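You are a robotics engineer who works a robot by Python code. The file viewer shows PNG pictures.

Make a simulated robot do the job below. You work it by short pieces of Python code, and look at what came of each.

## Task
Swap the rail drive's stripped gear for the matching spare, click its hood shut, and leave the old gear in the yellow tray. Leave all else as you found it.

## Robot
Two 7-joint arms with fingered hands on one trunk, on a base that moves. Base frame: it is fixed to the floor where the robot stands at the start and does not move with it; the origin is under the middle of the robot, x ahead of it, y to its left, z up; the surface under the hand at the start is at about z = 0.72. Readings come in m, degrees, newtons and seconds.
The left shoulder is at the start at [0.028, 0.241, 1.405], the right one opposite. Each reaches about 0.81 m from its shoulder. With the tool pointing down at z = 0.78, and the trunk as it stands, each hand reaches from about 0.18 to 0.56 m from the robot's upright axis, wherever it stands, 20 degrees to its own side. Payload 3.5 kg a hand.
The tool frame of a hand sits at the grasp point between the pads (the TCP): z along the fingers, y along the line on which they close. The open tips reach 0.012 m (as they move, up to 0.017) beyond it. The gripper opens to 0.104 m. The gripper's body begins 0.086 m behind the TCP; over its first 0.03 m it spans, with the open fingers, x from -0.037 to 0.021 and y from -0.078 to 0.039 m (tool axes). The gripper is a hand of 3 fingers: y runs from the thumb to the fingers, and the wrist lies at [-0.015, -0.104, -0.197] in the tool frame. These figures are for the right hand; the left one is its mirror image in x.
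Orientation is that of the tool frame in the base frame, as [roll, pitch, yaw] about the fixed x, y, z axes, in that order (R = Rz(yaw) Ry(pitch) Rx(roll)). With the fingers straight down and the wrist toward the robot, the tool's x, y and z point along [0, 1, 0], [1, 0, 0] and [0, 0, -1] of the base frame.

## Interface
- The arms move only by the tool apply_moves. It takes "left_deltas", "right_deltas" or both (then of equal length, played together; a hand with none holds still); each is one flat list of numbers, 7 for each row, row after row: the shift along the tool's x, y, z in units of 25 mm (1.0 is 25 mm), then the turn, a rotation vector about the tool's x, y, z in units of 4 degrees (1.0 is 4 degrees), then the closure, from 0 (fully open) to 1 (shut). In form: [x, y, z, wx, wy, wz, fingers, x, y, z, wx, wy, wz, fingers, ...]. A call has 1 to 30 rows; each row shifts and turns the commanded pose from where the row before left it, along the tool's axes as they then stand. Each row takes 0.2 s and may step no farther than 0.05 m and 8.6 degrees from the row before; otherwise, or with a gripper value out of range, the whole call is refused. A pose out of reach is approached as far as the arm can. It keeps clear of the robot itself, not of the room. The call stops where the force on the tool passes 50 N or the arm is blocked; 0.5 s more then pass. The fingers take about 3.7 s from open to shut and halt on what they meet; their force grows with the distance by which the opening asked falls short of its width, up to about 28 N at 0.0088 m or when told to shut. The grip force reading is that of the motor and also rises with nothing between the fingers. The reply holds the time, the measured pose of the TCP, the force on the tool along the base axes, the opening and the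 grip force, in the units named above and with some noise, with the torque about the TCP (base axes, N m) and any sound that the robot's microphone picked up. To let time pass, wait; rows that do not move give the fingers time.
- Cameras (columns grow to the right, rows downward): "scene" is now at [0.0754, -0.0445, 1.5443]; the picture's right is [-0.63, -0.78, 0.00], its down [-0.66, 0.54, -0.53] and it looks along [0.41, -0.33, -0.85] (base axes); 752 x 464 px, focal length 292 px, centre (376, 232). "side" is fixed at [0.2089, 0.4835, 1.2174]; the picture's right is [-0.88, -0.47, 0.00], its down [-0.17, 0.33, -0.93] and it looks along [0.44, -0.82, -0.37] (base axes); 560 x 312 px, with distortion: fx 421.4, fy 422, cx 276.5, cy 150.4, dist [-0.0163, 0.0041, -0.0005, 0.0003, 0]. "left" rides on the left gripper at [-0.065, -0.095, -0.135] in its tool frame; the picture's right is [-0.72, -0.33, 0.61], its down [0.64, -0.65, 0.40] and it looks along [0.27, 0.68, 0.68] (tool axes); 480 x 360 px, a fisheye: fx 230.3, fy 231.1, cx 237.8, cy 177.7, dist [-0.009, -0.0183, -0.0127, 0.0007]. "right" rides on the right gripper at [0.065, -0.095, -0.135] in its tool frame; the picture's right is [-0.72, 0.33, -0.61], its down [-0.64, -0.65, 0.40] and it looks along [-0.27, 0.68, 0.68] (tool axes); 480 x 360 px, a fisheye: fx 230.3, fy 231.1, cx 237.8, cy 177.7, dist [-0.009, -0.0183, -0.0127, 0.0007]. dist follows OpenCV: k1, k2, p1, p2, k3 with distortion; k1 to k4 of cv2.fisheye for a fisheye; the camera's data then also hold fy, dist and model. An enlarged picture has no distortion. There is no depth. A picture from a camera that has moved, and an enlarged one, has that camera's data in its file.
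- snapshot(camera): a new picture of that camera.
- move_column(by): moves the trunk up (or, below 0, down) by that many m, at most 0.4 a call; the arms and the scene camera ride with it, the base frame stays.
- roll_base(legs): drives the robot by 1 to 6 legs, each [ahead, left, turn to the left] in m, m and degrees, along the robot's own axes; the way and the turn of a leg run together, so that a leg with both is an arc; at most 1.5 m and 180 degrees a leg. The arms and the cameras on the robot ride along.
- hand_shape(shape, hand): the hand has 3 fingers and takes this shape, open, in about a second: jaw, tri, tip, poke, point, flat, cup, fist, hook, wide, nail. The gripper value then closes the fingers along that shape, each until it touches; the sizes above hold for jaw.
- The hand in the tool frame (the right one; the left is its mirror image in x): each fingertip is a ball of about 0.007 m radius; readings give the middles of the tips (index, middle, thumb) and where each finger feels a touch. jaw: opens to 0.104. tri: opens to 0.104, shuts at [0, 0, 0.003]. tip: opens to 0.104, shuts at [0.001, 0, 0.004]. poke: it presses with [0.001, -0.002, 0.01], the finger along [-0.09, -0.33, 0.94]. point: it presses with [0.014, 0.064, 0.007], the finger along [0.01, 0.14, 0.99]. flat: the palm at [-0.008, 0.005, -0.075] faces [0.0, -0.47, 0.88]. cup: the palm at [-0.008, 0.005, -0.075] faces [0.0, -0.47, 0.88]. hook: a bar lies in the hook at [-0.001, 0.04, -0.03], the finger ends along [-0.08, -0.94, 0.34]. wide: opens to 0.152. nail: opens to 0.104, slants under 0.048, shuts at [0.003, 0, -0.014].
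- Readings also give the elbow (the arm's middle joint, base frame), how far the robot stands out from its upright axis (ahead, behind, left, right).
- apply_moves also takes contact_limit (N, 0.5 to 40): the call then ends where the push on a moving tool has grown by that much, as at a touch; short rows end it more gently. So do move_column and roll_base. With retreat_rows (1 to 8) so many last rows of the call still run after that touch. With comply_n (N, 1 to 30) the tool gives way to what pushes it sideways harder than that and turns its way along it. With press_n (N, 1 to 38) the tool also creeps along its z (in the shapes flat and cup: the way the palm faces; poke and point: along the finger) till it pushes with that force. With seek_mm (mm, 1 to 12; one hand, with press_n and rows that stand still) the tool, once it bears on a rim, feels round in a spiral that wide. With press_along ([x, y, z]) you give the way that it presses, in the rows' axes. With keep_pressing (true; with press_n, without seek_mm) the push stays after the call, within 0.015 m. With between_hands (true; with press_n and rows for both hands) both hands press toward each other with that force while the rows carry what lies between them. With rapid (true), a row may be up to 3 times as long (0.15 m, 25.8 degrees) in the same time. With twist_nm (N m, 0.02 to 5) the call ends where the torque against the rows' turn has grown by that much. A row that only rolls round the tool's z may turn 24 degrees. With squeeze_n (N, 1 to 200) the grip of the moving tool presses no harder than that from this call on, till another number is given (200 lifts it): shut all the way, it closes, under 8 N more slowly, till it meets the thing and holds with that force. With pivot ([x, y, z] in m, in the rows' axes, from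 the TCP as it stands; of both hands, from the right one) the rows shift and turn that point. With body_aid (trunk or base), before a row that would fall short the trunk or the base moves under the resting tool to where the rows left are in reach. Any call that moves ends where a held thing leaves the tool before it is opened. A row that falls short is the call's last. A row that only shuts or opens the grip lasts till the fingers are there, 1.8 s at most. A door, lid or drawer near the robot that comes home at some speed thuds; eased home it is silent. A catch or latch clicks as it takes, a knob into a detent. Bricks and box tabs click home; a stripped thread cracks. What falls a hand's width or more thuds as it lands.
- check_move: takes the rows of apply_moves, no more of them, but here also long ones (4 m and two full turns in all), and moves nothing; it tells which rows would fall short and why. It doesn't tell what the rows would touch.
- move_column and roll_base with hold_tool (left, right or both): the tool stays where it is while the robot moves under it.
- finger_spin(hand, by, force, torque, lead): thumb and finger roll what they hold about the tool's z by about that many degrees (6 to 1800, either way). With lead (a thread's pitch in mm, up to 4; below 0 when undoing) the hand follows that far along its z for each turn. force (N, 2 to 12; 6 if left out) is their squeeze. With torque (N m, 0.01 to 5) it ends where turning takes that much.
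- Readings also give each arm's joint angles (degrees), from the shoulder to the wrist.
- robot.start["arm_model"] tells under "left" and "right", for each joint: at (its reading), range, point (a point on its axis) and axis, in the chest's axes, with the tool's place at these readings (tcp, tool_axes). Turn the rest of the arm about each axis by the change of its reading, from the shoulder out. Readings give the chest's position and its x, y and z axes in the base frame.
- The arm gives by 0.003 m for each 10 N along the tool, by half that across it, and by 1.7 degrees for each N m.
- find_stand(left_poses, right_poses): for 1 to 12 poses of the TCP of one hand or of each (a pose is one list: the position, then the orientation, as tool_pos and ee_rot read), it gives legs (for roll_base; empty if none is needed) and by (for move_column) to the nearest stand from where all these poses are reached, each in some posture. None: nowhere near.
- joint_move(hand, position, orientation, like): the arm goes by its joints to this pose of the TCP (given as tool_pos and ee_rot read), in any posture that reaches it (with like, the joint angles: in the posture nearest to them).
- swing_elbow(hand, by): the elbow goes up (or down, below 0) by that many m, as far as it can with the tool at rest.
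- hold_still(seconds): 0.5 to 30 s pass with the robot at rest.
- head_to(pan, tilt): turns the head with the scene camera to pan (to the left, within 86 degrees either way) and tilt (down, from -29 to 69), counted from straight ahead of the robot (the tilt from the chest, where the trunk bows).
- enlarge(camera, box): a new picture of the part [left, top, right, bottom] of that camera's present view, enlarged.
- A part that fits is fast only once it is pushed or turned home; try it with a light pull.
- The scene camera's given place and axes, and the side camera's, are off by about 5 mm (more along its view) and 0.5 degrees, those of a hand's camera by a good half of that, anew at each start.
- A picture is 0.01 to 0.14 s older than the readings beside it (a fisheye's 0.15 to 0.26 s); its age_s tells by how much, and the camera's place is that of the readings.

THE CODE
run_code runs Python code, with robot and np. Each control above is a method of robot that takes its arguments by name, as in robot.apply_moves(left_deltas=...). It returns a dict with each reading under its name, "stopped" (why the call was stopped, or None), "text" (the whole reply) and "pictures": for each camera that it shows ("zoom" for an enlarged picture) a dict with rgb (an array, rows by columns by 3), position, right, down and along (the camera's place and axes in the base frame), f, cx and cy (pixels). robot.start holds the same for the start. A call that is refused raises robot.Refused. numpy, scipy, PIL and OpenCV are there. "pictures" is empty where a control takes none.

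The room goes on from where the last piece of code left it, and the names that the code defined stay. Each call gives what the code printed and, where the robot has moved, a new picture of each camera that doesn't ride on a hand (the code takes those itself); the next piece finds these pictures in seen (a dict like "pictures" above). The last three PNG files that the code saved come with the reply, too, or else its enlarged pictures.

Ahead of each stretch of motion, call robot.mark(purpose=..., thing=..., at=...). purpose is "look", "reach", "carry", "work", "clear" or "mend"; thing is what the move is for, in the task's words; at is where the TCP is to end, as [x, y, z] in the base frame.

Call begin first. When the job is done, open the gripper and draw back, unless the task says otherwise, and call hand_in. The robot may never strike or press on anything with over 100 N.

Request:
begin()

```text
The code runs in /workdir/runs/start0.
t: 0.0
left_tool_pos: [0.2813, -0.0346, 0.9292]
left_ee_rot: [-180.0, -0.1, 90.1]
left_wrist_force: [-0.5, -0.7, 0.6]
left_torque: [-0.05, 0.0, 0.02]
left_width: 0.1035
left_grasp_force: 0.0
left_shape: jaw
left_fingertips: [[-0.0053, 0.058, 0.0031], [0.0104, 0.0585, 0.0042], [0.0001, -0.0589, 0.002]]
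left_joint angles: [2.5, 2.3, -62.3, 102.1, -30.4, -82.9, 61.6]
left_elbow: [0.0513, 0.2275, 1.1]
right_tool_pos: [0.3823, -0.4188, 0.9099]
right_ee_rot: [-179.9, 0.0, 90.0]
right_wrist_force: [-0.1, 0.4, 0.2]
right_torque: [-0.02, -0.05, -0.04]
right_width: 0.1035
right_grasp_force: 0.0
right_shape: jaw
right_fingertips: [[0.0058, 0.0578, 0.0031], [-0.0111, 0.0588, 0.0034], [0.0001, -0.0585, 0.002]]
right_joint angles: [-10.5, 30.4, 8.5, 95.0, 35.1, -50.1, -6.2]
right_elbow: [0.0032, -0.3964, 1.146]
trunk travel left (down, up): [-0.5, 0.254]
robot x, y, heading: [0.0001, 0.0034, -0.1]
stands out: [0.458, 0.24, 0.306, 0.479]
chest position: [0.0078, 0.0002, 1.4066]
chest axes: [[0.9997, 0.0, -0.0227], [0.0, 1.0, 0.0], [0.0227, 0.0, 0.9997]]
head pan, tilt: [-39.1, 58.2]
at 0 s; pictures: scene, side
```

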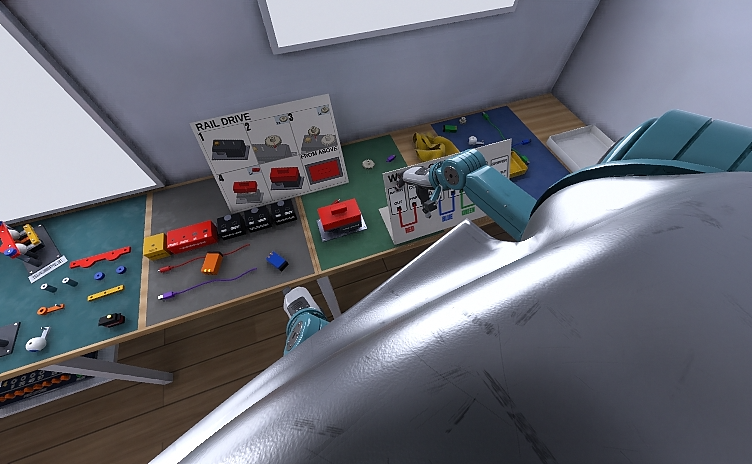

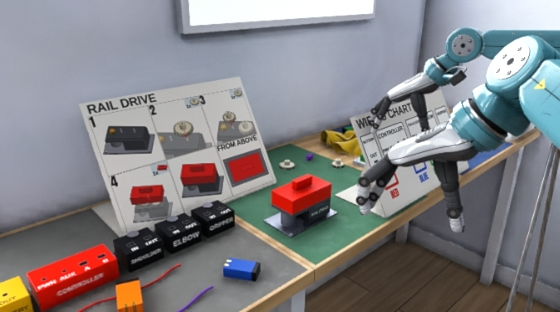

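```python
from PIL import Image
import json
def save(p,name):
    Image.fromarray(p['rgb'] if isinstance(p,dict) else p).save(name)
print(robot.start.keys())
r=robot.enlarge(camera='scene',box=[180,85,360,220]); save(r['pictures']['zoom'],'a.png'); print({k:v for k,v in r['pictures']['zoom'].items() if k!='rgb'}, r['pictures']['zoom']['rgb'].shape)
r=robot.enlarge(camera='scene',box=[300,130,420,250]); save(r['pictures']['zoom'],'b.png')
r=robot.enlarge(camera='side',box=[250,120,390,250]); save(r['pictures']['zoom'],'c.png')
print(robot.start['arm_model'])
```

```text
dict_keys(['stopped', 'text', 't', 'left_tool_pos', 'left_ee_rot', 'left_wrist_force', 'left_torque', 'left_width', 'left_grasp_force', 'left_shape', 'left_fingertips', 'left_joint angles', 'left_elbow', 'right_tool_pos', 'right_ee_rot', 'right_wrist_force', 'right_torque', 'right_width', 'right_grasp_force', 'right_shape', 'right_fingertips', 'right_joint angles', 'right_elbow', 'trunk travel left (down, up)', 'robot x, y, heading', 'stands out', 'chest position', 'chest axes', 'head pan, tilt', 'pictures', 'arm_model'])
{'position': array([ 0.0754, -0.0445,  1.5443]), 'right': array([-0.6304, -0.7763,  0.    ]), 'down': array([-0.6596,  0.5356, -0.5273]), 'along': array([ 0.4093, -0.3324, -0.8497]), 'f': 1003.4, 'cx': 740.3, 'cy': 505.2, 'age_s': 0.05} (464, 752, 3)
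{'left': {'at': [2.51, 2.26, -62.26, 102.13, -30.43, -82.9, 61.6], 'range': [[-66.0, 170.0], [-23.0, 147.0], [-147.0, 147.0], [2.0, 144.0], [-164.0, 164.0], [-115.0, 115.0], [-172.0, 172.0]], 'point': [[0.02, 0.1735, 0.0], [0.02, 0.2405, 0.0], [0.024, 0.2441, -0.0903], [0.0466, 0.227, -0.3015], [0.0905, 0.145, -0.3122], [0.1751, -0.0202, -0.2752], [0.2092, -0.0202, -0.3183]], 'axis': [[0.0, -1.0, 0.0], [0.999, 0.0, 0.0439], [-0.0438, -0.0395, 0.9983], [-0.8834, -0.4651, -0.0572], [-0.447, 0.8729, -0.1956], [-0.6903, -0.4756, -0.5452], [-0.6198, 0.0001, 0.7848]], 'slides': [False, False, False, False, False, False, False], 'tcp': [0.284, -0.0354, -0.47], 'tool_axes': [[0.0001, 1.0, -0.0001], [0.9997, -0.0001, 0.0227], [0.0227, -0.0001, -0.9997]]}, 'right': {'at': [-10.45, 30.44, 8.53, 95.0, 35.11, -50.08, -6.22], 'range': [[-66.0, 170.0], [-23.0, 147.0], [-147.0, 147.0], [2.0, 144.0], [-164.0, 164.0], [-115.0, 115.0], [-172.0, 172.0]], 'point': [[0.02, -0.1735, 0.0], [0.02, -0.2405, 0.0], [0.0058, -0.2864, -0.0767], [0.0012, -0.397, -0.2588], [0.0879, -0.4192, -0.2861], [0.2765, -0.435, -0.292], [0.3105, -0.435, -0.3352]], 'axis': [[0.0, -1.0, 0.0], [-0.9834, 0.0, 0.1814], [-0.1564, -0.5066, -0.8479], [-0.0549, -0.8527, 0.5196], [0.996, -0.0832, -0.0313], [-0.0851, -0.9942, -0.066], [0.6196, -0.0009, -0.7849]], 'slides': [False, False, False, False, False, False, False], 'tcp': [0.3853, -0.4201, -0.4869], 'tool_axes': [[0.0001, 1.0, -0.0011], [0.9997, -0.0001, 0.0224], [0.0224, -0.0011, -0.9997]]}}
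at 0 s; pictures: a.png, b.png, c.png
```

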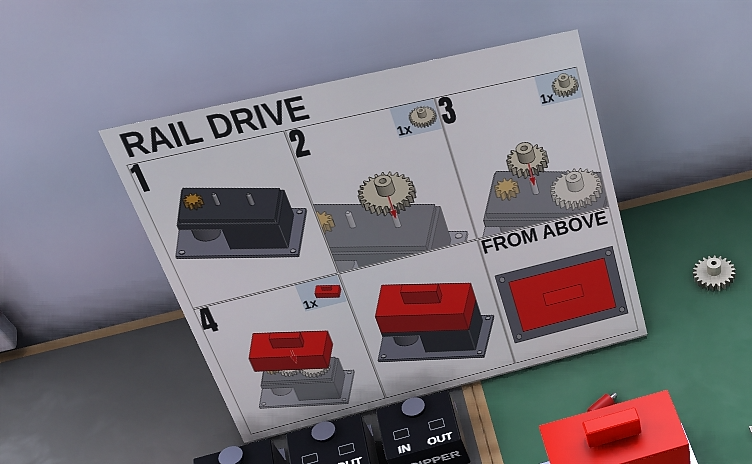

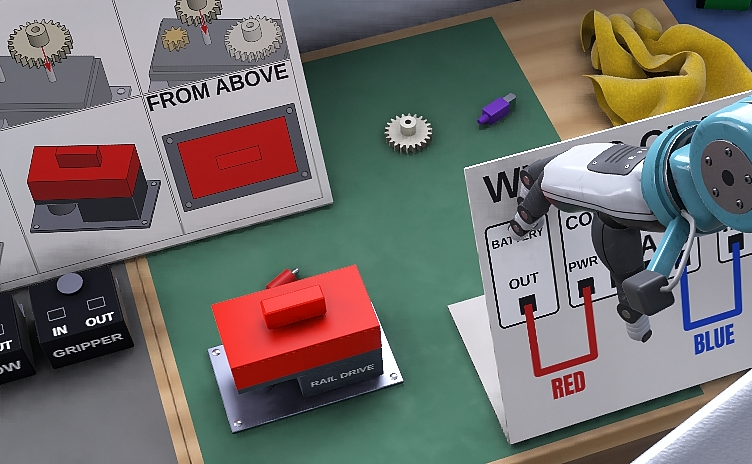

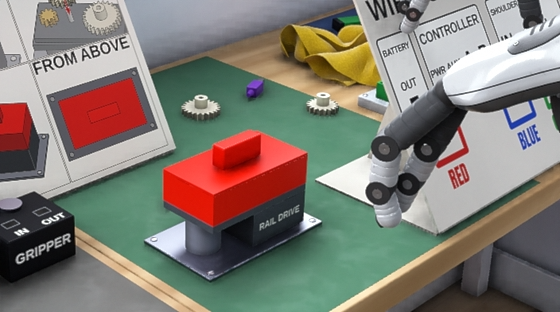

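```python
r=robot.enlarge(camera='scene',box=[400,90,580,220]); save(r['pictures']['zoom'],'a.png')
r=robot.enlarge(camera='side',box=[270,110,370,190]); save(r['pictures']['zoom'],'b.png')
r=robot.snapshot(camera='right'); save(r['pictures']['right'],'c.png'); print({k:v for k,v in r['pictures']['right'].items() if k!='rgb'})
```

```text
{'position': array([ 0.2863, -0.3551,  1.0439]), 'right': array([ 0.3268, -0.7187,  0.6137]), 'down': array([-0.6529, -0.6412, -0.4033]), 'along': array([ 0.6834, -0.2689, -0.6788]), 'f': 230.3, 'cx': 237.8, 'cy': 177.7, 'fy': 231.1, 'dist': array([-0.009 , -0.0183, -0.0127,  0.0007]), 'model': 'fisheye', 'age_s': 0.213}
at 0 s; pictures: a.png, b.png, c.png
```

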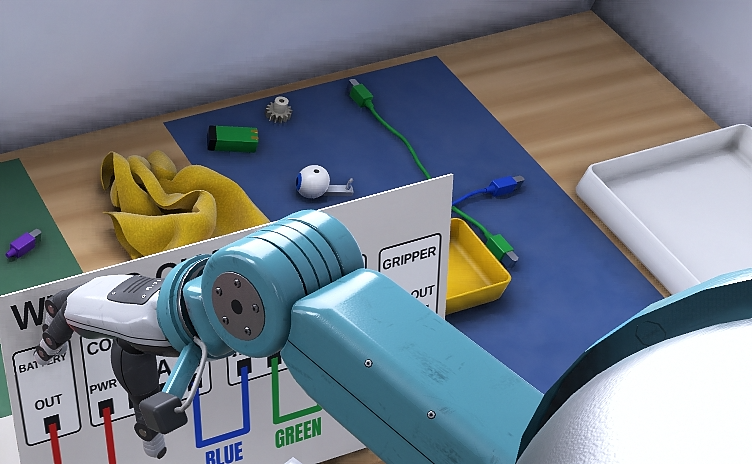

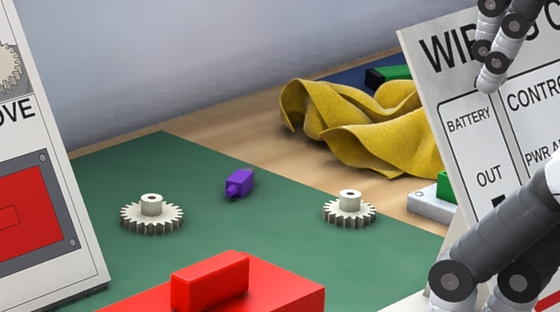

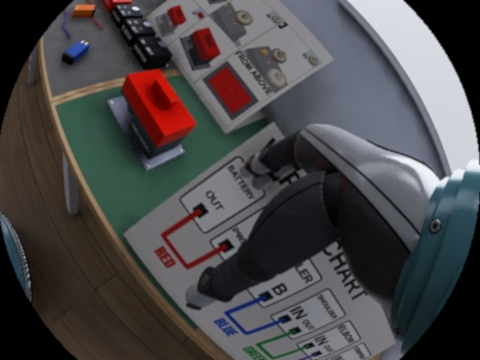

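```python
r=robot.snapshot(camera='left'); save(r['pictures']['left'],'a.png')
r=robot.enlarge(camera='side',box=[340,60,560,230]); save(r['pictures']['zoom'],'b.png')
for k,p in robot.start['pictures'].items(): print(k,{k:v for k,v in p.items() if k!='rgb'})
```

```text
scene {'position': array([ 0.0754, -0.0445,  1.5443]), 'right': array([-0.6304, -0.7763,  0.    ]), 'down': array([-0.6596,  0.5356, -0.5273]), 'along': array([ 0.4093, -0.3324, -0.8497]), 'f': 291.9, 'cx': 376.0, 'cy': 232.0, 'age_s': 0.05}
right {'position': array([ 0.2863, -0.3551,  1.0439]), 'right': array([ 0.3268, -0.7187,  0.6137]), 'down': array([-0.6529, -0.6412, -0.4033]), 'along': array([ 0.6834, -0.2689, -0.6788]), 'f': 230.3, 'cx': 237.8, 'cy': 177.7, 'fy': 231.1, 'dist': array([-0.009 , -0.0183, -0.0127,  0.0007]), 'model': 'fisheye', 'age_s': 0.213}
left {'position': array([ 0.1862, -0.1   ,  1.0646]), 'right': array([-0.3259, -0.7204, -0.6122]), 'down': array([-0.6531,  0.6398, -0.4053]), 'along': array([ 0.6836,  0.2677, -0.679 ]), 'f': 230.3, 'cx': 237.8, 'cy': 177.7, 'fy': 231.1, 'dist': array([-0.009 , -0.0183, -0.0127,  0.0007]), 'model': 'fisheye', 'age_s': 0.162}
side {'position': array([0.2089, 0.4835, 1.2174]), 'right': array([-0.8829, -0.4696,  0.    ]), 'down': array([-0.1747,  0.3285, -0.9282]), 'along': array([ 0.4359, -0.8195, -0.3721]), 'f': 421.4, 'cx': 276.5, 'cy': 150.4, 'fy': 422.0, 'dist': array([-0.0163,  0.0041, -0.0005,  0.0003,  0.    ]), 'model': 'radial', 'age_s': 0.078}
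at 0 s; pictures: a.png, b.png
```

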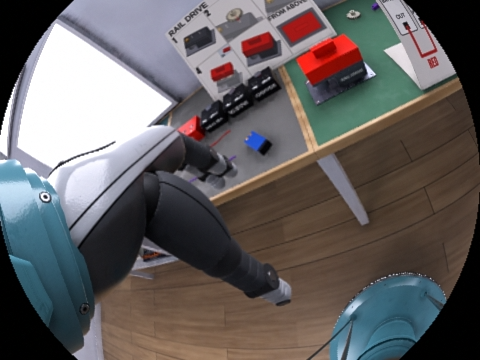

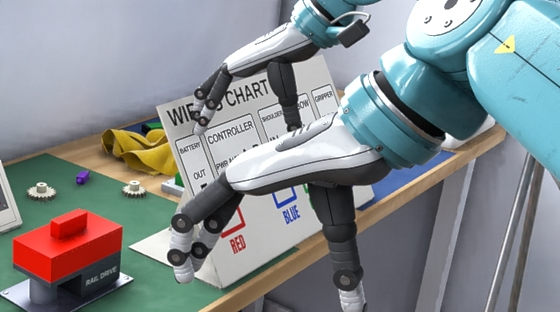

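```python
import cv2
from scipy.spatial.transform import Rotation as Ro
np.set_printoptions(precision=4,suppress=True,linewidth=160)
def ray(p,u,v):
    f=p['f'];fy=p.get('fy',f)
    K=np.array([[f,0,p['cx']],[0,fy,p['cy']],[0,0,1.]])
    pt=np.array([[[u,v]]],float)
    m=p.get('model')
    if m=='fisheye': x,y=cv2.fisheye.undistortPoints(pt,K,np.array(p['dist'],float))[0,0]
    elif m=='radial': x,y=cv2.undistortPoints(pt,K,np.array(p['dist'],float))[0,0]
    else: x,y=(u-p['cx'])/f,(v-p['cy'])/fy
    d=x*np.array(p['right'])+y*np.array(p['down'])+np.array(p['along'])
    return np.array(p['position'],float),d/np.linalg.norm(d)
def onz(p,u,v,z):
    o,d=ray(p,u,v); return o+d*(z-o[2])/d[2]
def proj(p,X):
    X=np.atleast_2d(X)-p['position']
    c=np.stack([X@p['right'],X@p['down'],X@p['along']],1)
    f=p['f'];fy=p.get('fy',f)
    K=np.array([[f,0,p['cx']],[0,fy,p['cy']],[0,0,1.]])
    m=p.get('model')
    if m=='fisheye': return cv2.fisheye.projectPoints(c[None],np.zeros(3),np.zeros(3),K,np.array(p['dist'],float))[0][0]
    if m=='radial': return cv2.projectPoints(c,np.zeros(3),np.zeros(3),K,np.array(p['dist'],float))[0][:,0]
    return np.stack([c[:,0]/c[:,2]*f+p['cx'],c[:,1]/c[:,2]*fy+p['cy']],1)
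def tri(*obs):
    A=np.zeros((3,3));b=np.zeros(3);rs=[]
    for p,u,v in obs:
        o,d=ray(p,u,v);M=np.eye(3)-np.outer(d,d);A+=M;b+=M@o;rs.append((o,M))
    X=np.linalg.solve(A,b)
    return X,[round(float(np.linalg.norm(M@(X-o))),4) for o,M in rs]
def zoom(cam,box,name=None):
    p=robot.enlarge(camera=cam,box=[int(round(b)) for b in box])['pictures']['zoom']
    if name: save(p,name)
    return p
S0=robot.start['pictures']['scene'];D0=robot.start['pictures']['side']
zs=zoom('scene',[300,130,420,250]); zd=zoom('side',[250,120,390,250])
for n,a,b in [('gearA top',(408.5,121),(201,98)),('hood FL',(230,361),(214,197)),('hood FR',(380,322),(307,153)),('hood BR',(358,264),(253,129)),('hood BL',(212,304),(163,168)),('plate FL',(233,432),(212,279)),('plate FR',(404,380),(322,220)),('plate BL',(208,349),(145,240)),('chart corner',(510,443),(437,233)),('chart foot',(448,305),(316,180))]:
    print(n,tri((zs,*a),(zd,*b)))
print('gearB',onz(zd,323,96,0.735))
z2=zoom('scene',[400,90,580,220])
print('gearC',onz(z2,281,101,0.735))
for uv in [(456,217),(512,276),(502,292),(447,304)]: print('tray',onz(z2,*uv,0.74))
zoom('scene',[310,185,380,250],'a.png');zoom('scene',[350,150,390,176],'b.png');zoom('scene',[445,108,480,130],'c.png')
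```

```text
gearA top (array([ 0.7255, -0.5412,  0.7296]), [0.0082, 0.0082])
hood FL (array([ 0.5587, -0.2305,  0.7866]), [0.0099, 0.0099])
hood FR (array([ 0.5143, -0.3463,  0.7883]), [0.0082, 0.0082])
hood BR (array([ 0.5781, -0.3692,  0.7881]), [0.0047, 0.0047])
hood BL (array([ 0.6175, -0.2498,  0.7899]), [0.0061, 0.0061])
plate FL (array([ 0.5475, -0.2104,  0.7141]), [0.0071, 0.0071])
plate FR (array([ 0.4972, -0.3546,  0.7142]), [0.0073, 0.0073])
plate BL (array([ 0.6331, -0.2407,  0.7135]), [0.0067, 0.0067])
chart corner (array([ 0.3915, -0.385 ,  0.7131]), [0.0078, 0.0078])
chart foot (array([ 0.5352, -0.4362,  0.7121]), [0.0086, 0.0086])
gearB [ 0.5803 -0.5962  0.735 ]
gearC [ 0.6751 -1.0158  0.735 ]
tray [ 0.4165 -1.0102  0.74  ]
tray [ 0.3245 -0.9833  0.74  ]
tray [ 0.3173 -0.9561  0.74  ]
tray [ 0.343  -0.8979  0.74  ]
at 0 s; pictures: a.png, b.png, c.png
```

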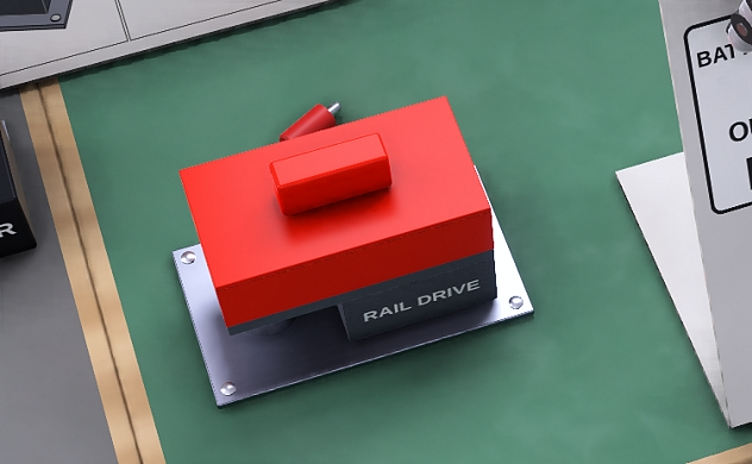

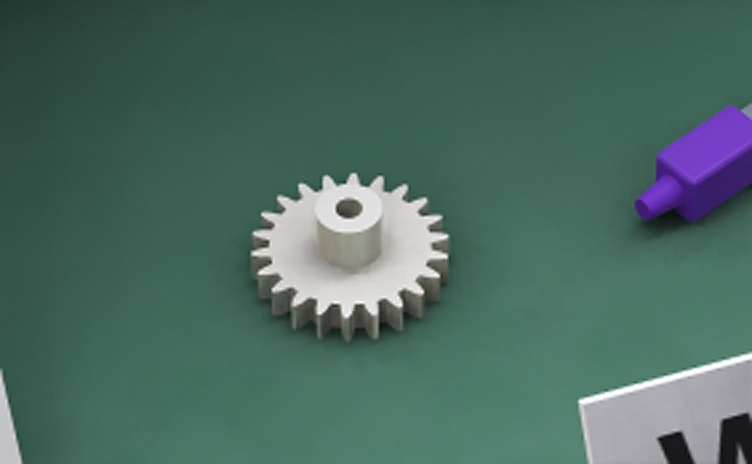

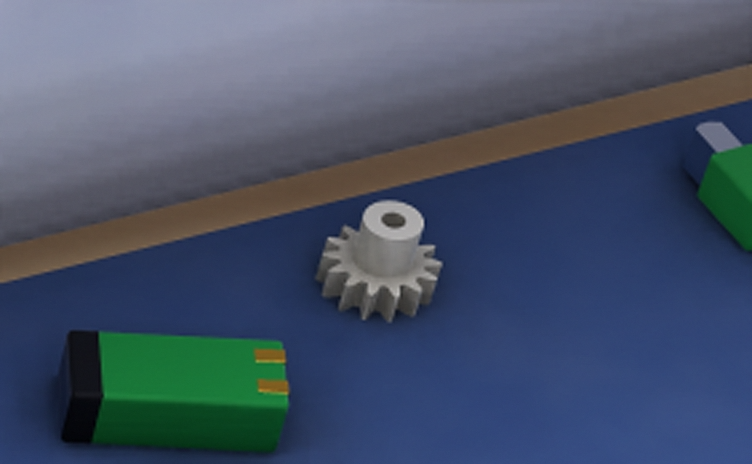

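```python
ZT=0.715
for uv in [(0,378),(140,333),(320,277),(440,240)]: print('edge',onz(S0,*uv,ZT))
for uv in [(165,190),(390,135),(552,92),(600,135)]: print('back',onz(S0,*uv,ZT))
zs2=zoom('scene',[370,125,530,250]);zd2=zoom('side',[340,60,560,230])
print('chart TL',tri((zs,465,167),(zd2,157,105)))
print('chart TR',tri((z2,453,175),(zd2,323,55)))
print('rail chart TR',tri((S0,328,93),(D0,240,77)),'TL',tri((S0,189,123),(D0,79,104)),'BR',tri((zs,333,204),(zd,175,150)))
zr=zoom('right',[90,55,215,180],'a.png');zl=zoom('left',[285,5,395,115],'b.png');zd3=zoom('side',[255,165,350,245],'c.png')
```

```text
edge [0.7393 0.6522 0.715 ]
edge [0.6304 0.3416 0.715 ]
edge [ 0.4571 -0.1344  0.715 ]
edge [ 0.3182 -0.5127  0.715 ]
back [1.1041 0.1181 0.715 ]
back [ 0.811  -0.7178  0.715 ]
back [ 0.5556 -1.5138  0.715 ]
back [ 0.2534 -1.4045  0.715 ]
chart TL (array([ 0.503 , -0.4227,  0.9289]), [0.0071, 0.0071])
chart TR (array([ 0.3615, -0.8242,  0.9244]), [0.0098, 0.0098])
rail chart TR (array([ 0.8376, -0.4736,  0.9821]), [0.0089, 0.0089]) TL (array([ 0.9802, -0.076 ,  0.9823]), [0.0041, 0.0041]) BR (array([ 0.6997, -0.4266,  0.7131]), [0.0068, 0.0068])
at 0 s; pictures: a.png, b.png, c.png
```

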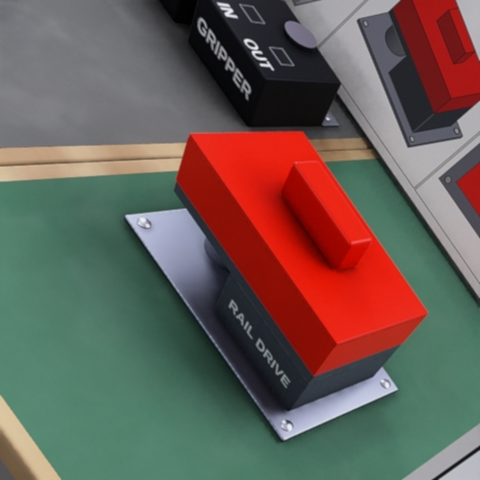

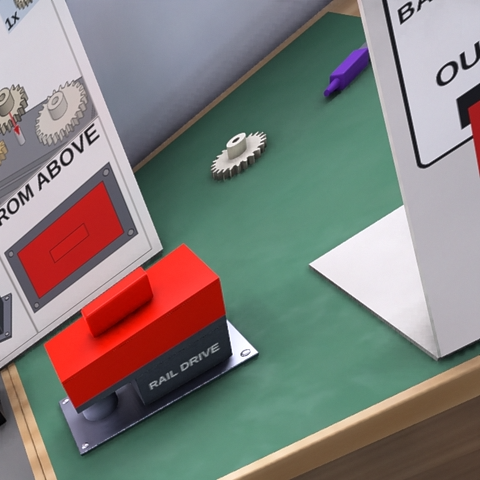

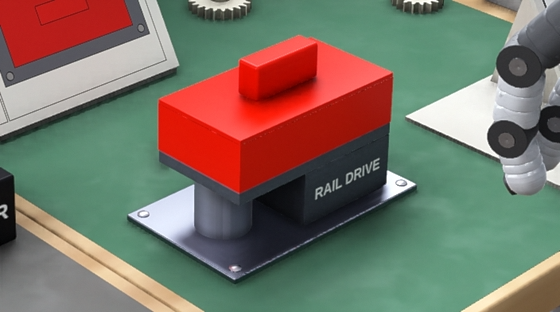

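```python
from scipy.optimize import least_squares
zs3=zoom('scene',[310,185,380,250])
OBS=[] # (cam, pic, name, u, v, sigma_px)
def add(cam,p,d,s=1.5):
    for n,(u,v) in d.items(): OBS.append((cam,{k:v_ for k,v_ in p.items() if k!='rgb'},n,u,v,s))
add('scene',zs3,dict(hBL=(180,171),hBR=(447,96),hFR=(491,207),hFL=(218,290),pBL=(173,251),pFL=(218,406),pFR=(535,311),sBL=(188,258),sFL=(228,389),sFR=(516,302),cfoot=(616,172),ccor=(729,427)),2)
add('right',zr,dict(hFL=(191,133),hBL=(303,131),hBR=(428,313),hFR=(335,344),pFL=(125,215),pFR=(283,439),sFL=(144,222),sFR=(287,426)))
add('left',zl,dict(hBL=(44,344),hBR=(184,243),hFR=(219,279),hFL=(63,384),pFL=(81,453),pFR=(258,352),pBL=(59,403),sFL=(85,446),sFR=(245,353),cfoot=(309,264),ccor=(438,358),gA=(236,140),rBR=(162,250)))
add('side',zd3,dict(hBL=(159,98),hFL=(240,140),hFR=(392,71),pBL=(127,216),pFL=(235,280),pFR=(417,185),sBL=(143,213),sFL=(235,268),sFR=(401,182),cfoot=(405,118)))
add('scene',zs,dict(gA=(408.5,121),cTL=(465,167),rBR=(333,203)));add('side',zd,dict(gA=(201,98),rBR=(175,149)))
add('side',zd2,dict(cTL=(157,105),cTR=(323,55)));add('scene',z2,dict(cTR=(453,175)))
add('scene',S0,dict(rTR=(328,93),rTL=(189,123)),1);add('side',D0,dict(rTR=(240,77),rTL=(79,104)),1)
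CAMS=['scene','side','left','right']
CAL={c:np.zeros(6) for c in CAMS}
def cor(p,c,cal=None):
    e=(cal or CAL)[c]
    R=np.stack([p['right'],p['down'],p['along']],1)
    R2=R@Ro.from_rotvec(e[3:]).as_matrix()
    q=dict(p);q['position']=np.array(p['position'])+R@e[:3];q['right'],q['down'],q['along']=R2.T
    return q
def bundle(known={}):
    names=sorted({o[2] for o in OBS})
    X0=[]
    for n in names:
        X0.append(known[n][0] if n in known else tri(*[(o[1],o[3],o[4]) for o in OBS if o[2]==n])[0])
    def unpack(x): return {c:x[6*i:6*i+6] for i,c in enumerate(CAMS)},dict(zip(names,x[24:].reshape(-1,3)))
    def res(x):
        cal,P=unpack(x);r=[]
        for c,p,n,u,v,s in OBS: r+=list((proj(cor(p,c,cal),P[n])[0]-[u,v])/s)
        for c in CAMS:
            k=1 if c in('scene','side') else .6
            r+=list(cal[c][:3]/(np.array([.004,.004,.007])*k))+list(cal[c][3:]/np.radians(.4*k))
        for n,(X,s) in known.items(): r+=list((P[n]-X)/s)
        return np.array(r)
    s=least_squares(res,np.r_[np.zeros(24),np.ravel(X0)],x_scale=0.01,loss='soft_l1')
    cal,P=unpack(s.x);r=res(s.x)[:2*len(OBS)].reshape(-1,2)
    return cal,P,r
cal,P,r=bundle()
for c in CAMS: print(c,cal[c][:3],np.degrees(cal[c][3:]))
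for n in P: print(n,P[n])
print([(o[0],o[2],x.round(1)) for o,x in zip(OBS,r) if np.abs(x).max()>1])
```

```text
scene [-0.0001  0.005  -0.005 ] [-0.7317 -0.0403  0.1804]
side [0.0017 0.0012 0.0005] [ 0.2928 -0.0232 -0.2443]
left [-0.0003 -0.0011 -0.0009] [ 0.0322 -0.0442  0.2118]
right [ 0.0003 -0.0005  0.0028] [-0.0044  0.0045 -0.0487]
cTL [ 0.4918 -0.4076  0.9352]
cTR [ 0.3512 -0.7968  0.9342]
ccor [ 0.3788 -0.3657  0.7285]
cfoot [ 0.521  -0.4174  0.7243]
gA [ 0.706  -0.5194  0.7422]
hBL [ 0.601  -0.2345  0.8004]
hBR [ 0.5595 -0.3501  0.8006]
hFL [ 0.5398 -0.2129  0.7997]
hFR [ 0.4989 -0.3282  0.7996]
pBL [ 0.6176 -0.226   0.7246]
pFL [ 0.5337 -0.1958  0.7255]
pFR [ 0.4833 -0.3373  0.726 ]
rBR [ 0.6809 -0.4076  0.7272]
rTL [ 0.9614 -0.0664  0.9856]
rTR [ 0.8212 -0.4585  0.9855]
sBL [ 0.6083 -0.2288  0.7276]
sFL [ 0.5376 -0.2039  0.7268]
sFR [ 0.4918 -0.3336  0.7267]
[('left', 'hFL', array([-0.8, -1. ])), ('side', 'hFR', array([0.4, 1.2]))]
at 0 s; pictures: 021_zoom.png
```

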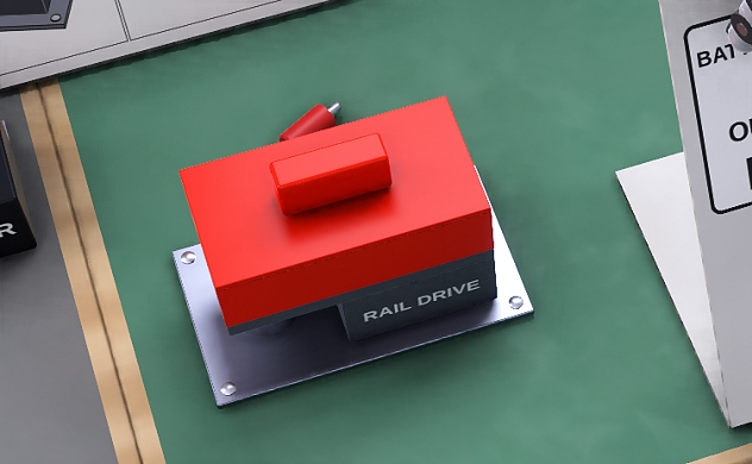

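```python
CAL=cal
th=np.radians(-19.6);U=np.array([np.cos(th),np.sin(th),0]);V=np.array([-np.sin(th),np.cos(th),0]);Z=np.array([0,0,1.])
T=np.stack([U,V,Z],1)
def uv(X): return np.asarray(X)@T
def xy(u,v,z): return T@np.array([u,v,z])
for n in P: print(n,uv(P[n]))
cs=lambda p:cor(p,'scene');cd=lambda p:cor(p,'side');cl=lambda p:cor(p,'left');cr=lambda p:cor(p,'right')
for n,o in dict(tFL=[(cs(zs3),277,187),(cd(zd3),256,68),(cl(zl),87,320)],tFR=[(cs(zs3),388,157),(cd(zd3),317,43),(cr(zr),351,243),(cl(zl),147,275)],tBR=[(cs(zs3),378,133),(cr(zr),371,239),(cd(zd3),301,35)],tBL=[(cs(zs3),271,163),(cd(zd3),239,59),(cr(zr),321,162)]).items():
    X,e=tri(*o);print(n,uv(X),e)
zb=zoom('side',[322,150,354,170],'a.png')
zoom('left',[300,130,480,360],'b.png')
zoom('side',[440,130,560,312],'c.png')
for q in [(0,378),(140,333),(320,277),(440,240)]: print('edge',uv(onz(cs(S0),*q,0.722)))
for q in [(456,217),(512,276),(502,292),(447,304)]: print('tray',uv(onz(cs(z2),*q,0.745)))
```

```text
cTL [ 0.6    -0.219   0.9352]
cTR [ 0.5981 -0.6329  0.9342]
ccor [ 0.4796 -0.2174  0.7285]
cfoot [ 0.6308 -0.2185  0.7243]
gA [ 0.8393 -0.2525  0.7422]
hBL [ 0.6448 -0.0193  0.8004]
hBR [ 0.6445 -0.1421  0.8006]
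hFL [ 0.5799 -0.0195  0.7997]
hFR [ 0.5801 -0.1418  0.7996]
pBL [ 0.6576 -0.0057  0.7246]
pFL [ 0.5685 -0.0054  0.7255]
pFR [ 0.5684 -0.1556  0.726 ]
rBR [ 0.7781 -0.1556  0.7272]
rTL [0.928  0.2599 0.9856]
rTR [ 0.9275 -0.1564  0.9855]
sBL [ 0.6498 -0.0115  0.7276]
sFL [ 0.5749 -0.0117  0.7268]
sFR [ 0.5752 -0.1493  0.7267]
tFL [ 0.6069 -0.0565  0.8198] [0.0008, 0.0008, 0.0013]
tFR [ 0.6057 -0.1046  0.8212] [0.0004, 0.0001, 0.0005, 0.0006]
tBR [ 0.6186 -0.1044  0.822 ] [0.0004, 0.0001, 0.0003]
tBL [ 0.6205 -0.057   0.8211] [0.0005, 0.0001, 0.0006]
edge [0.462  0.8648 0.722 ]
edge [0.4618 0.5359 0.722 ]
edge [0.4557 0.033  0.722 ]
edge [ 0.4497 -0.3644  0.722 ]
tray [ 0.7016 -0.7906  0.745 ]
tray [ 0.6084 -0.7969  0.745 ]
tray [ 0.593  -0.7743  0.745 ]
tray [ 0.598  -0.7123  0.745 ]
at 0 s; pictures: a.png, b.png, c.png
```

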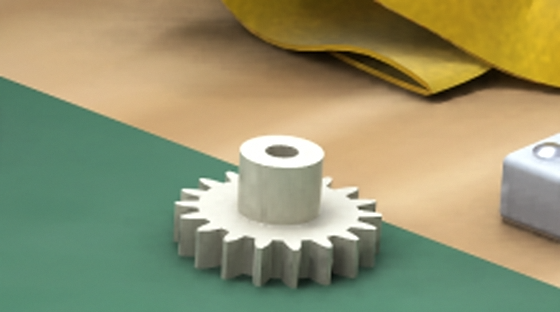

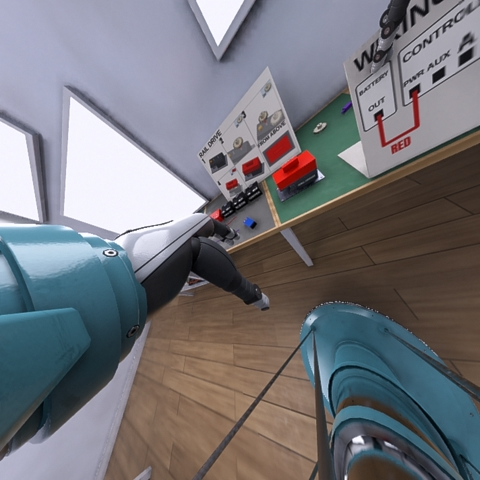

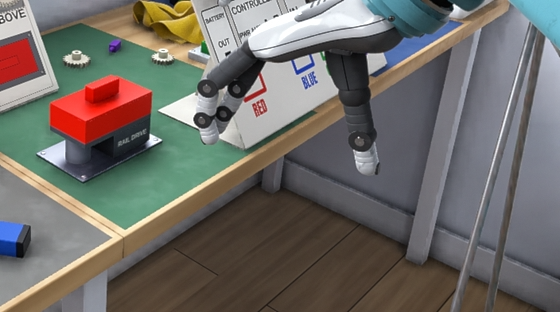

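```python
gB=onz(cd(zb),282,151,0.7425);print('gB',uv(gB))
o,d=ray(cd(zb),282,151);dist=np.linalg.norm(gB-o);s=dist/zb['f'];el=np.arcsin(-d[2]);print('mm/px',s*1e3,'elev',np.degrees(el),'hub d',85*s,'hub h',(224-167)*s/np.cos(el),'thick',(287-250)*s/np.cos(el),'OD',208*s)
AM=robot.start['arm_model']
def Rdown(yaw_t):  # fingers down, tool y at yaw_t degrees left of the table's U
    return Ro.from_euler('xyz',[180,0,90-19.6+yaw_t],degrees=True).as_matrix()
def pose(X,R): return [float(x) for x in X]+[float(x) for x in Ro.from_matrix(R).as_euler('xyz',degrees=True)]
def fk(h,q):
    m=AM[h];R=np.eye(3);t=np.zeros(3);pts=[]
    for i in range(7):
        p=np.array(m['point'][i]);a=np.array(m['axis'][i]);pts.append(R@p+t)
        Ri=Ro.from_rotvec(a/np.linalg.norm(a)*np.radians(q[i]-m['at'][i])).as_matrix()
        t=R@(p-Ri@p)+t;R=R@Ri
    return R@np.array(m['tcp'])+t,R@np.array(m['tool_axes']).T,np.array(pts)
HC=xy(0.6125,-0.0807,0.81)
def fs(L,R):
    kw={}
    if L: kw['left_poses']=[pose(*p) for p in L]
    if R: kw['right_poses']=[pose(*p) for p in R]
    print(robot.find_stand(**kw)['text'])
fs([(HC,Rdown(0))],[])
fs([],[(HC,Rdown(40))])
fs([(HC,Rdown(0))],[(xy(.612,-.08,.785),Rdown(50)),(gB,Rdown(80))])
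fs([(HC,Rdown(0))],[(xy(.612,-.08,.785),Rdown(50)),(gB,Rdown(80)),(xy(.65,-.74,.75),Rdown(0))])
fs([(HC,Rdown(0)),(gB,Rdown(-70))],[(xy(.612,-.08,.785),Rdown(50)),(xy(.65,-.74,.75),Rdown(0))])
```

```text
gB [ 0.7462 -0.3681  0.7425]
mm/px 0.1930176069555782 elev 22.524509350590996 hub d 0.01640649659122415 hub h 0.01191059438049262 thick 0.007731438457512754 OD 0.040147662246760266
legs: [[0.075, -0.075, 0.0]]
by: -0.4
legs: []
by: -0.2
legs: [[0.15, -0.15, 0.0]]
by: -0.3
legs: [[0.075, -0.225, 0.0]]
by: -0.3
legs: [[0.225, -0.375, 0.0], [0.0, 0.0, -15.0]]
by: -0.2
at 0 s; pictures: scene, side
```

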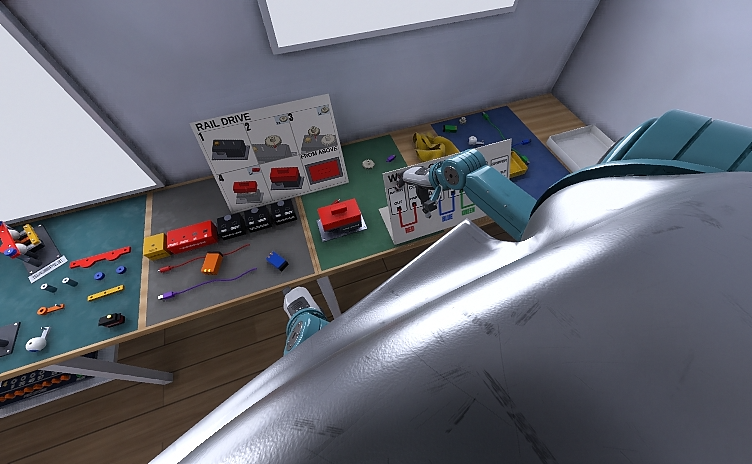

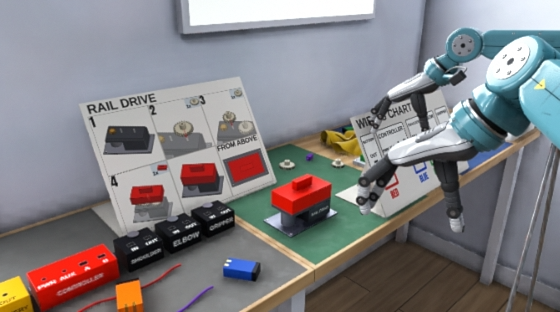

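```python
zl2=zoom('left',[320,255,450,360],'a.png');zr2=zoom('right',[0,130,110,330],'b.png')
zl3=zoom('left',[300,130,480,360]);zd4=zoom('side',[440,130,560,312])
def plane(p,a,b):
    o,d1=ray(p,*a);_,d2=ray(p,*b);n=np.cross(d1,d2);n/=np.linalg.norm(n);return n,n@o
Ls={'L1':plane(cl(zl3),(311,332),(198,478)),'L2':plane(cl(zl3),(315,335),(323,470)),'L3':plane(cl(zl3),(387,331),(478,405))}
Ds={'D1':plane(cd(zd4),(456,310),(531,30)),'D2':plane(cd(zd4),(505,310),(544,57))}
for a in Ls:
  for b in Ds:
    print(a,b,[np.linalg.solve(np.array([Ls[a][0],Ds[b][0],Z]),[Ls[a][1],Ds[b][1],z]).round(3) for z in(0.2,0.72,1.0)])
for z in (0.15,0.2,0.25,0.3): print(z,onz(cl(zl3),313,329,z),onz(cl(zl3),385,329,z),onz(cl(zl3),335,303,z))
print('leg foot',uv(onz(cl(zl3),311,265,0)),'right leg',uv(onz(cd(zd4),418,262,0)))
```

```text
L1 D1 [array([0.159, 0.078, 0.2  ]), array([0.153, 0.04 , 0.72 ]), array([0.149, 0.019, 1.   ])]
L1 D2 [array([0.091, 0.284, 0.2  ]), array([0.122, 0.133, 0.72 ]), array([0.138, 0.053, 1.   ])]
L2 D1 [array([0.159, 0.079, 0.2  ]), array([ 0.147, -0.007,  0.72 ]), array([ 0.14 , -0.053,  1.   ])]
L2 D2 [array([0.075, 0.144, 0.2  ]), array([0.109, 0.022, 0.72 ]), array([ 0.127, -0.043,  1.   ])]
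L3 D1 [array([ 0.129, -0.161,  0.2  ]), array([ 0.131, -0.13 ,  0.72 ]), array([ 0.132, -0.113,  1.   ])]
L3 D2 [array([ 0.038, -0.176,  0.2  ]), array([ 0.091, -0.137,  0.72 ]), array([ 0.119, -0.116,  1.   ])]
0.15 [0.154  0.1022 0.15  ] [ 0.0536 -0.1779  0.15  ] [ 0.2104 -0.0878  0.15  ]
0.2 [0.1558 0.0911 0.2   ] [ 0.0609 -0.1736  0.2   ] [ 0.209  -0.0885  0.2   ]
0.25 [0.1576 0.08   0.25  ] [ 0.0681 -0.1694  0.25  ] [ 0.2077 -0.0892  0.25  ]
0.3 [0.1593 0.0689 0.3   ] [ 0.0754 -0.1652  0.3   ] [ 0.2064 -0.09    0.3   ]
leg foot [0.5077 0.0308 0.    ] right leg [ 0.5176 -1.1708  0.    ]
at 0 s; pictures: a.png, b.png
```

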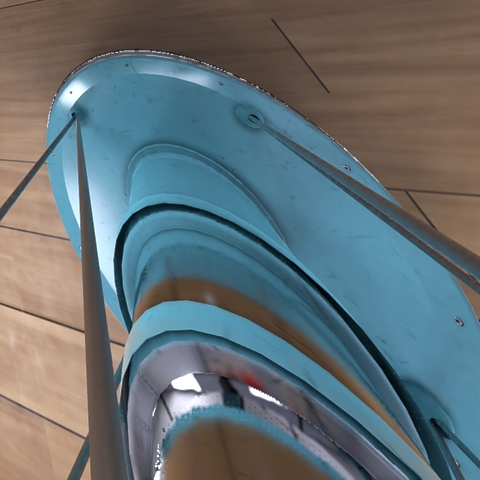

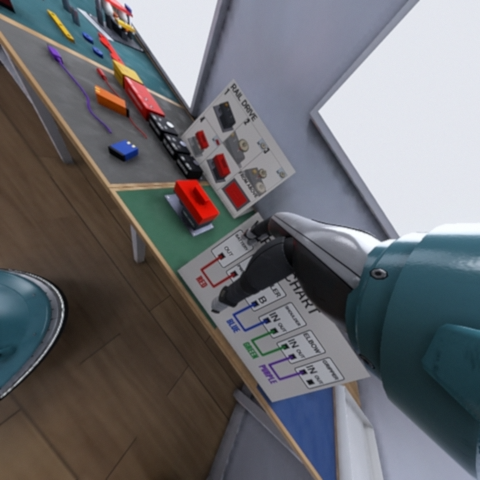

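```python
CH0=np.array(robot.start['chest position']);CA0=np.array(robot.start['chest axes']).T
def chest(u0,v0,hd,by):
    Rz=Ro.from_euler('z',hd-19.6,degrees=True).as_matrix()
    return xy(u0,v0,0)+Rz@(CH0+[0,0,by]),Rz@CA0
def jac(h,q):
    m=AM[h];R=np.eye(3);t=np.zeros(3);pts=[];ax=[]
    for i in range(7):
        p=np.array(m['point'][i]);a=np.array(m['axis'][i]);a=a/np.linalg.norm(a);pts.append(R@p+t);ax.append(R@a)
        Ri=cv2.Rodrigues(a*np.radians(q[i]-m['at'][i]))[0]
        t=R@(p-Ri@p)+t;R=R@Ri
    X=R@np.array(m['tcp'])+t;pts=np.array(pts);ax=np.array(ax)
    return X,R@np.array(m['tool_axes']).T,pts,np.r_[np.cross(ax,X-pts).T,ax.T*0.2]
def ik(h,C,X,R,q0,n=60):
    Xc=C[1].T@(X-C[0]);Rc=C[1].T@R;q=np.array(q0,float);lim=np.array(AM[h]['range'])
    for k in range(n):
        x,r,pts,J=jac(h,q)
        e=np.r_[Xc-x,0.2*Ro.from_matrix(Rc@r.T).as_rotvec()]
        if np.linalg.norm(e)<2e-4: break
        dq=np.degrees(J.T@np.linalg.solve(J@J.T+1e-4*np.eye(6),e));dq*=min(1,10/np.abs(dq).max())
        q=np.clip(q+dq,lim[:,0]+2,lim[:,1]-2)
    return q,np.linalg.norm(e),pts@C[1].T+C[0]
def rectd(Pw,a,e1,e2):
    Q=uv(Pw)-a;s=np.clip(Q@e1/(e1@e1),0,1);t=np.clip(Q@e2/(e2@e2),0,1)
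    return np.linalg.norm(Q-np.outer(s,e1)-np.outer(t,e2),axis=1)
WCH=(np.array([.478,-.218,.725]),np.array([0,-.415,0]),np.array([.122,0,.21]))
RCH=(np.array([.778,-.156,.725]),np.array([0,.415,0]),np.array([.15,0,.26]))
def balls(h,X,R,pts):
    sx=1 if h=='right' else -1
    W=X+R@[-.015*sx,-.104,-.197];B=[]
    for s in np.linspace(0,1,8): B.append(('fore',W+(pts[3]-W)*s,.048))
    for s in np.linspace(0,1,6): B.append(('upper',pts[1]+(pts[3]-pts[1])*s,.055))
    B+=[('cam',X+R@[.065*sx,-.095,-.135],.025),('flange',X+R@[-.015*sx,-.065,-.148],.042),('palm',X+R@[-.005*sx,-.02,-.1],.04),('fing',X+R@[0,.045,-.05],.025),('tip',X+R@[0,.045,0],.018),('thumb',X+R@[0,-.045,0],.012),('thumb',X+R@[0,-.05,-.05],.018)]
    return B
def clear(h,X,R,pts):
    B=balls(h,X,R,pts);Pw=np.array([b[1] for b in B]);rr=np.array([b[2] for b in B])
    d=np.minimum(rectd(Pw,*WCH),rectd(Pw,*RCH))-rr;i=d.argmin();return B[i][0],round(float(d[i]),3)
Q0={h:robot.start[h+'_joint angles'] for h in('left','right')}
for st in [(.225,-.27,20,-.15),(.225,-.27,30,-.12),(.225,-.2,30,-.12),(.225,-.27,40,-.1)]:
    C=chest(*st);print(st)
    for n,h,X,y in [('hood','left',HC,0),('old','right',xy(.612,-.07,.785),30),('old','right',xy(.612,-.07,.785),55),('tray','right',xy(.65,-.74,.75),0),('tray','right',xy(.65,-.74,.75),30),('B','right',gB,70),('B','right',gB,90),('A','right',P['gA'],70)]:
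        q,e,pts=ik(h,C,X,Rdown(y),Q0[h]);print('  ',n,y,q.round(0),round(e,4),uv(pts[3]).round(2),clear(h,X,Rdown(y),pts))
```

```text
(0.225, -0.27, 20, -0.15)
   hood 0 [ 22.  16. -50.  99.   7. -68.  34.] 0.0 [0.26 0.07 0.99] ('cam', 0.08)
   old 30 [  9. -20. -28.  78. -28. -61.  23.] 0.0 [ 0.35 -0.35  0.98] ('flange', 0.065)
   old 55 [ 16. -10. -33.  80.   0. -60.  -1.] 0.0 [ 0.4  -0.39  0.98] ('fore', 0.03)
   tray 0 [-34.  36.  30.  87.  54. -36. -11.] 0.0001 [ 0.29 -0.7   1.05] ('cam', 0.019)
   tray 30 [-31.  46.  25.  73.  93. -44. -64.] 0.0 [ 0.33 -0.73  1.07] ('cam', 0.078)
   B 70 [ 18.  30. -21.  72.  63. -55. -53.] 0.0 [ 0.48 -0.59  1.01] ('fore', -0.009)
   B 90 [ 27.  29. -25.  59.  74. -65. -78.] 0.0 [ 0.51 -0.57  1.02] ('fore', 0.008)
   A 70 [ 57.   5. -24.   4.  69. -43. -82.] 0.0098 [ 0.58 -0.42  1.09] ('fing', 0.038)
(0.225, -0.27, 30, -0.12)
   hood 0 [ 28.   7. -57.  84.   9. -59.  29.] 0.0001 [0.25 0.04 1.02] ('cam', 0.08)
   old 30 [  5. -17. -20.  82. -30. -57.  25.] 0.0 [ 0.36 -0.36  1.  ] ('flange', 0.065)
   old 55 [ 10.  -5. -26.  84.  -2. -57.   2.] 0.0 [ 0.41 -0.4   0.99] ('fore', 0.03)
   tray 0 [-46.  34.  32.  81.  67. -23. -17.] 0.0002 [ 0.32 -0.7   1.1 ] ('cam', 0.019)
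   tray 30 [-40.  38.  34.  65. 104. -42. -78.] 0.0 [ 0.36 -0.7   1.1 ] ('cam', 0.078)
   B 70 [  5.  36. -14.  75.  69. -47. -54.] 0.0 [ 0.49 -0.59  1.04] ('fore', 0.007)
   B 90 [ 14.  36. -17.  64.  79. -59. -80.] 0.0 [ 0.52 -0.57  1.05] ('fore', 0.024)
   A 70 [ 40.  18. -19.  27.  67. -46. -71.] 0.0 [ 0.59 -0.43  1.08] ('fing', 0.038)
(0.225, -0.2, 30, -0.12)
   hood 0 [ 25.  -1. -60.  81.   0. -62.  34.] 0.0001 [0.26 0.06 1.02] ('cam', 0.08)
   old 30 [ -4. -10. -17.  96. -23. -59.  18.] 0.0 [ 0.34 -0.34  0.99] ('flange', 0.065)
   old 55 [  1.   4. -23.  97.   5. -58.  -2.] 0.0 [ 0.4  -0.39  0.98] ('fore', 0.031)
   tray 0 [-42.  37.  37.  63.  95. -28. -50.] 0.0 [ 0.35 -0.63  1.1 ] ('cam', 0.019)
   tray 30 [-28.  44.  38.  37. 109. -56. -97.] 0.0001 [ 0.41 -0.63  1.1 ] ('cam', 0.078)
   B 70 [ -1.  41.  -7.  72.  80. -48. -66.] 0.0 [ 0.48 -0.55  1.06] ('fore', 0.01)
   B 90 [  9.  41. -12.  61.  86. -62. -89.] 0.0 [ 0.52 -0.53  1.06] ('fore', 0.029)
   A 70 [ 33.  26. -16.  37.  71. -50. -72.] 0.0001 [ 0.58 -0.42  1.07] ('fing', 0.038)
(0.225, -0.27, 40, -0.1)
   hood 0 [ 32.  -3. -63.  68.  12. -51.  23.] 0.0 [0.24 0.01 1.05] ('cam', 0.08)
   old 30 [  0. -15. -12.  87. -31. -55.  27.] 0.0 [ 0.36 -0.36  1.02] ('flange', 0.065)
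   old 55 [  3.  -1. -19.  89.  -3. -54.   5.] 0.0 [ 0.42 -0.4   1.01] ('fore', 0.03)
   tray 0 [-55.  31.  31.  73. 100. -13. -42.] 0.0002 [ 0.36 -0.69  1.15] ('cam', 0.019)
   tray 30 [-44.  31.  42.  55. 114. -45. -91.] 0.0 [ 0.39 -0.67  1.12] ('cam', 0.078)
   B 70 [-10.  40.  -5.  77.  76. -39. -57.] 0.0 [ 0.51 -0.6   1.07] ('fore', 0.023)
   B 90 [ -2.  41.  -8.  67.  87. -53. -82.] 0.0 [ 0.54 -0.58  1.08] ('fore', 0.041)
   A 70 [ 25.  28. -13.  43.  70. -44. -64.] 0.0001 [ 0.59 -0.45  1.07] ('fing', 0.038)
at 0 s; pictures: none, as the robot has not moved
```

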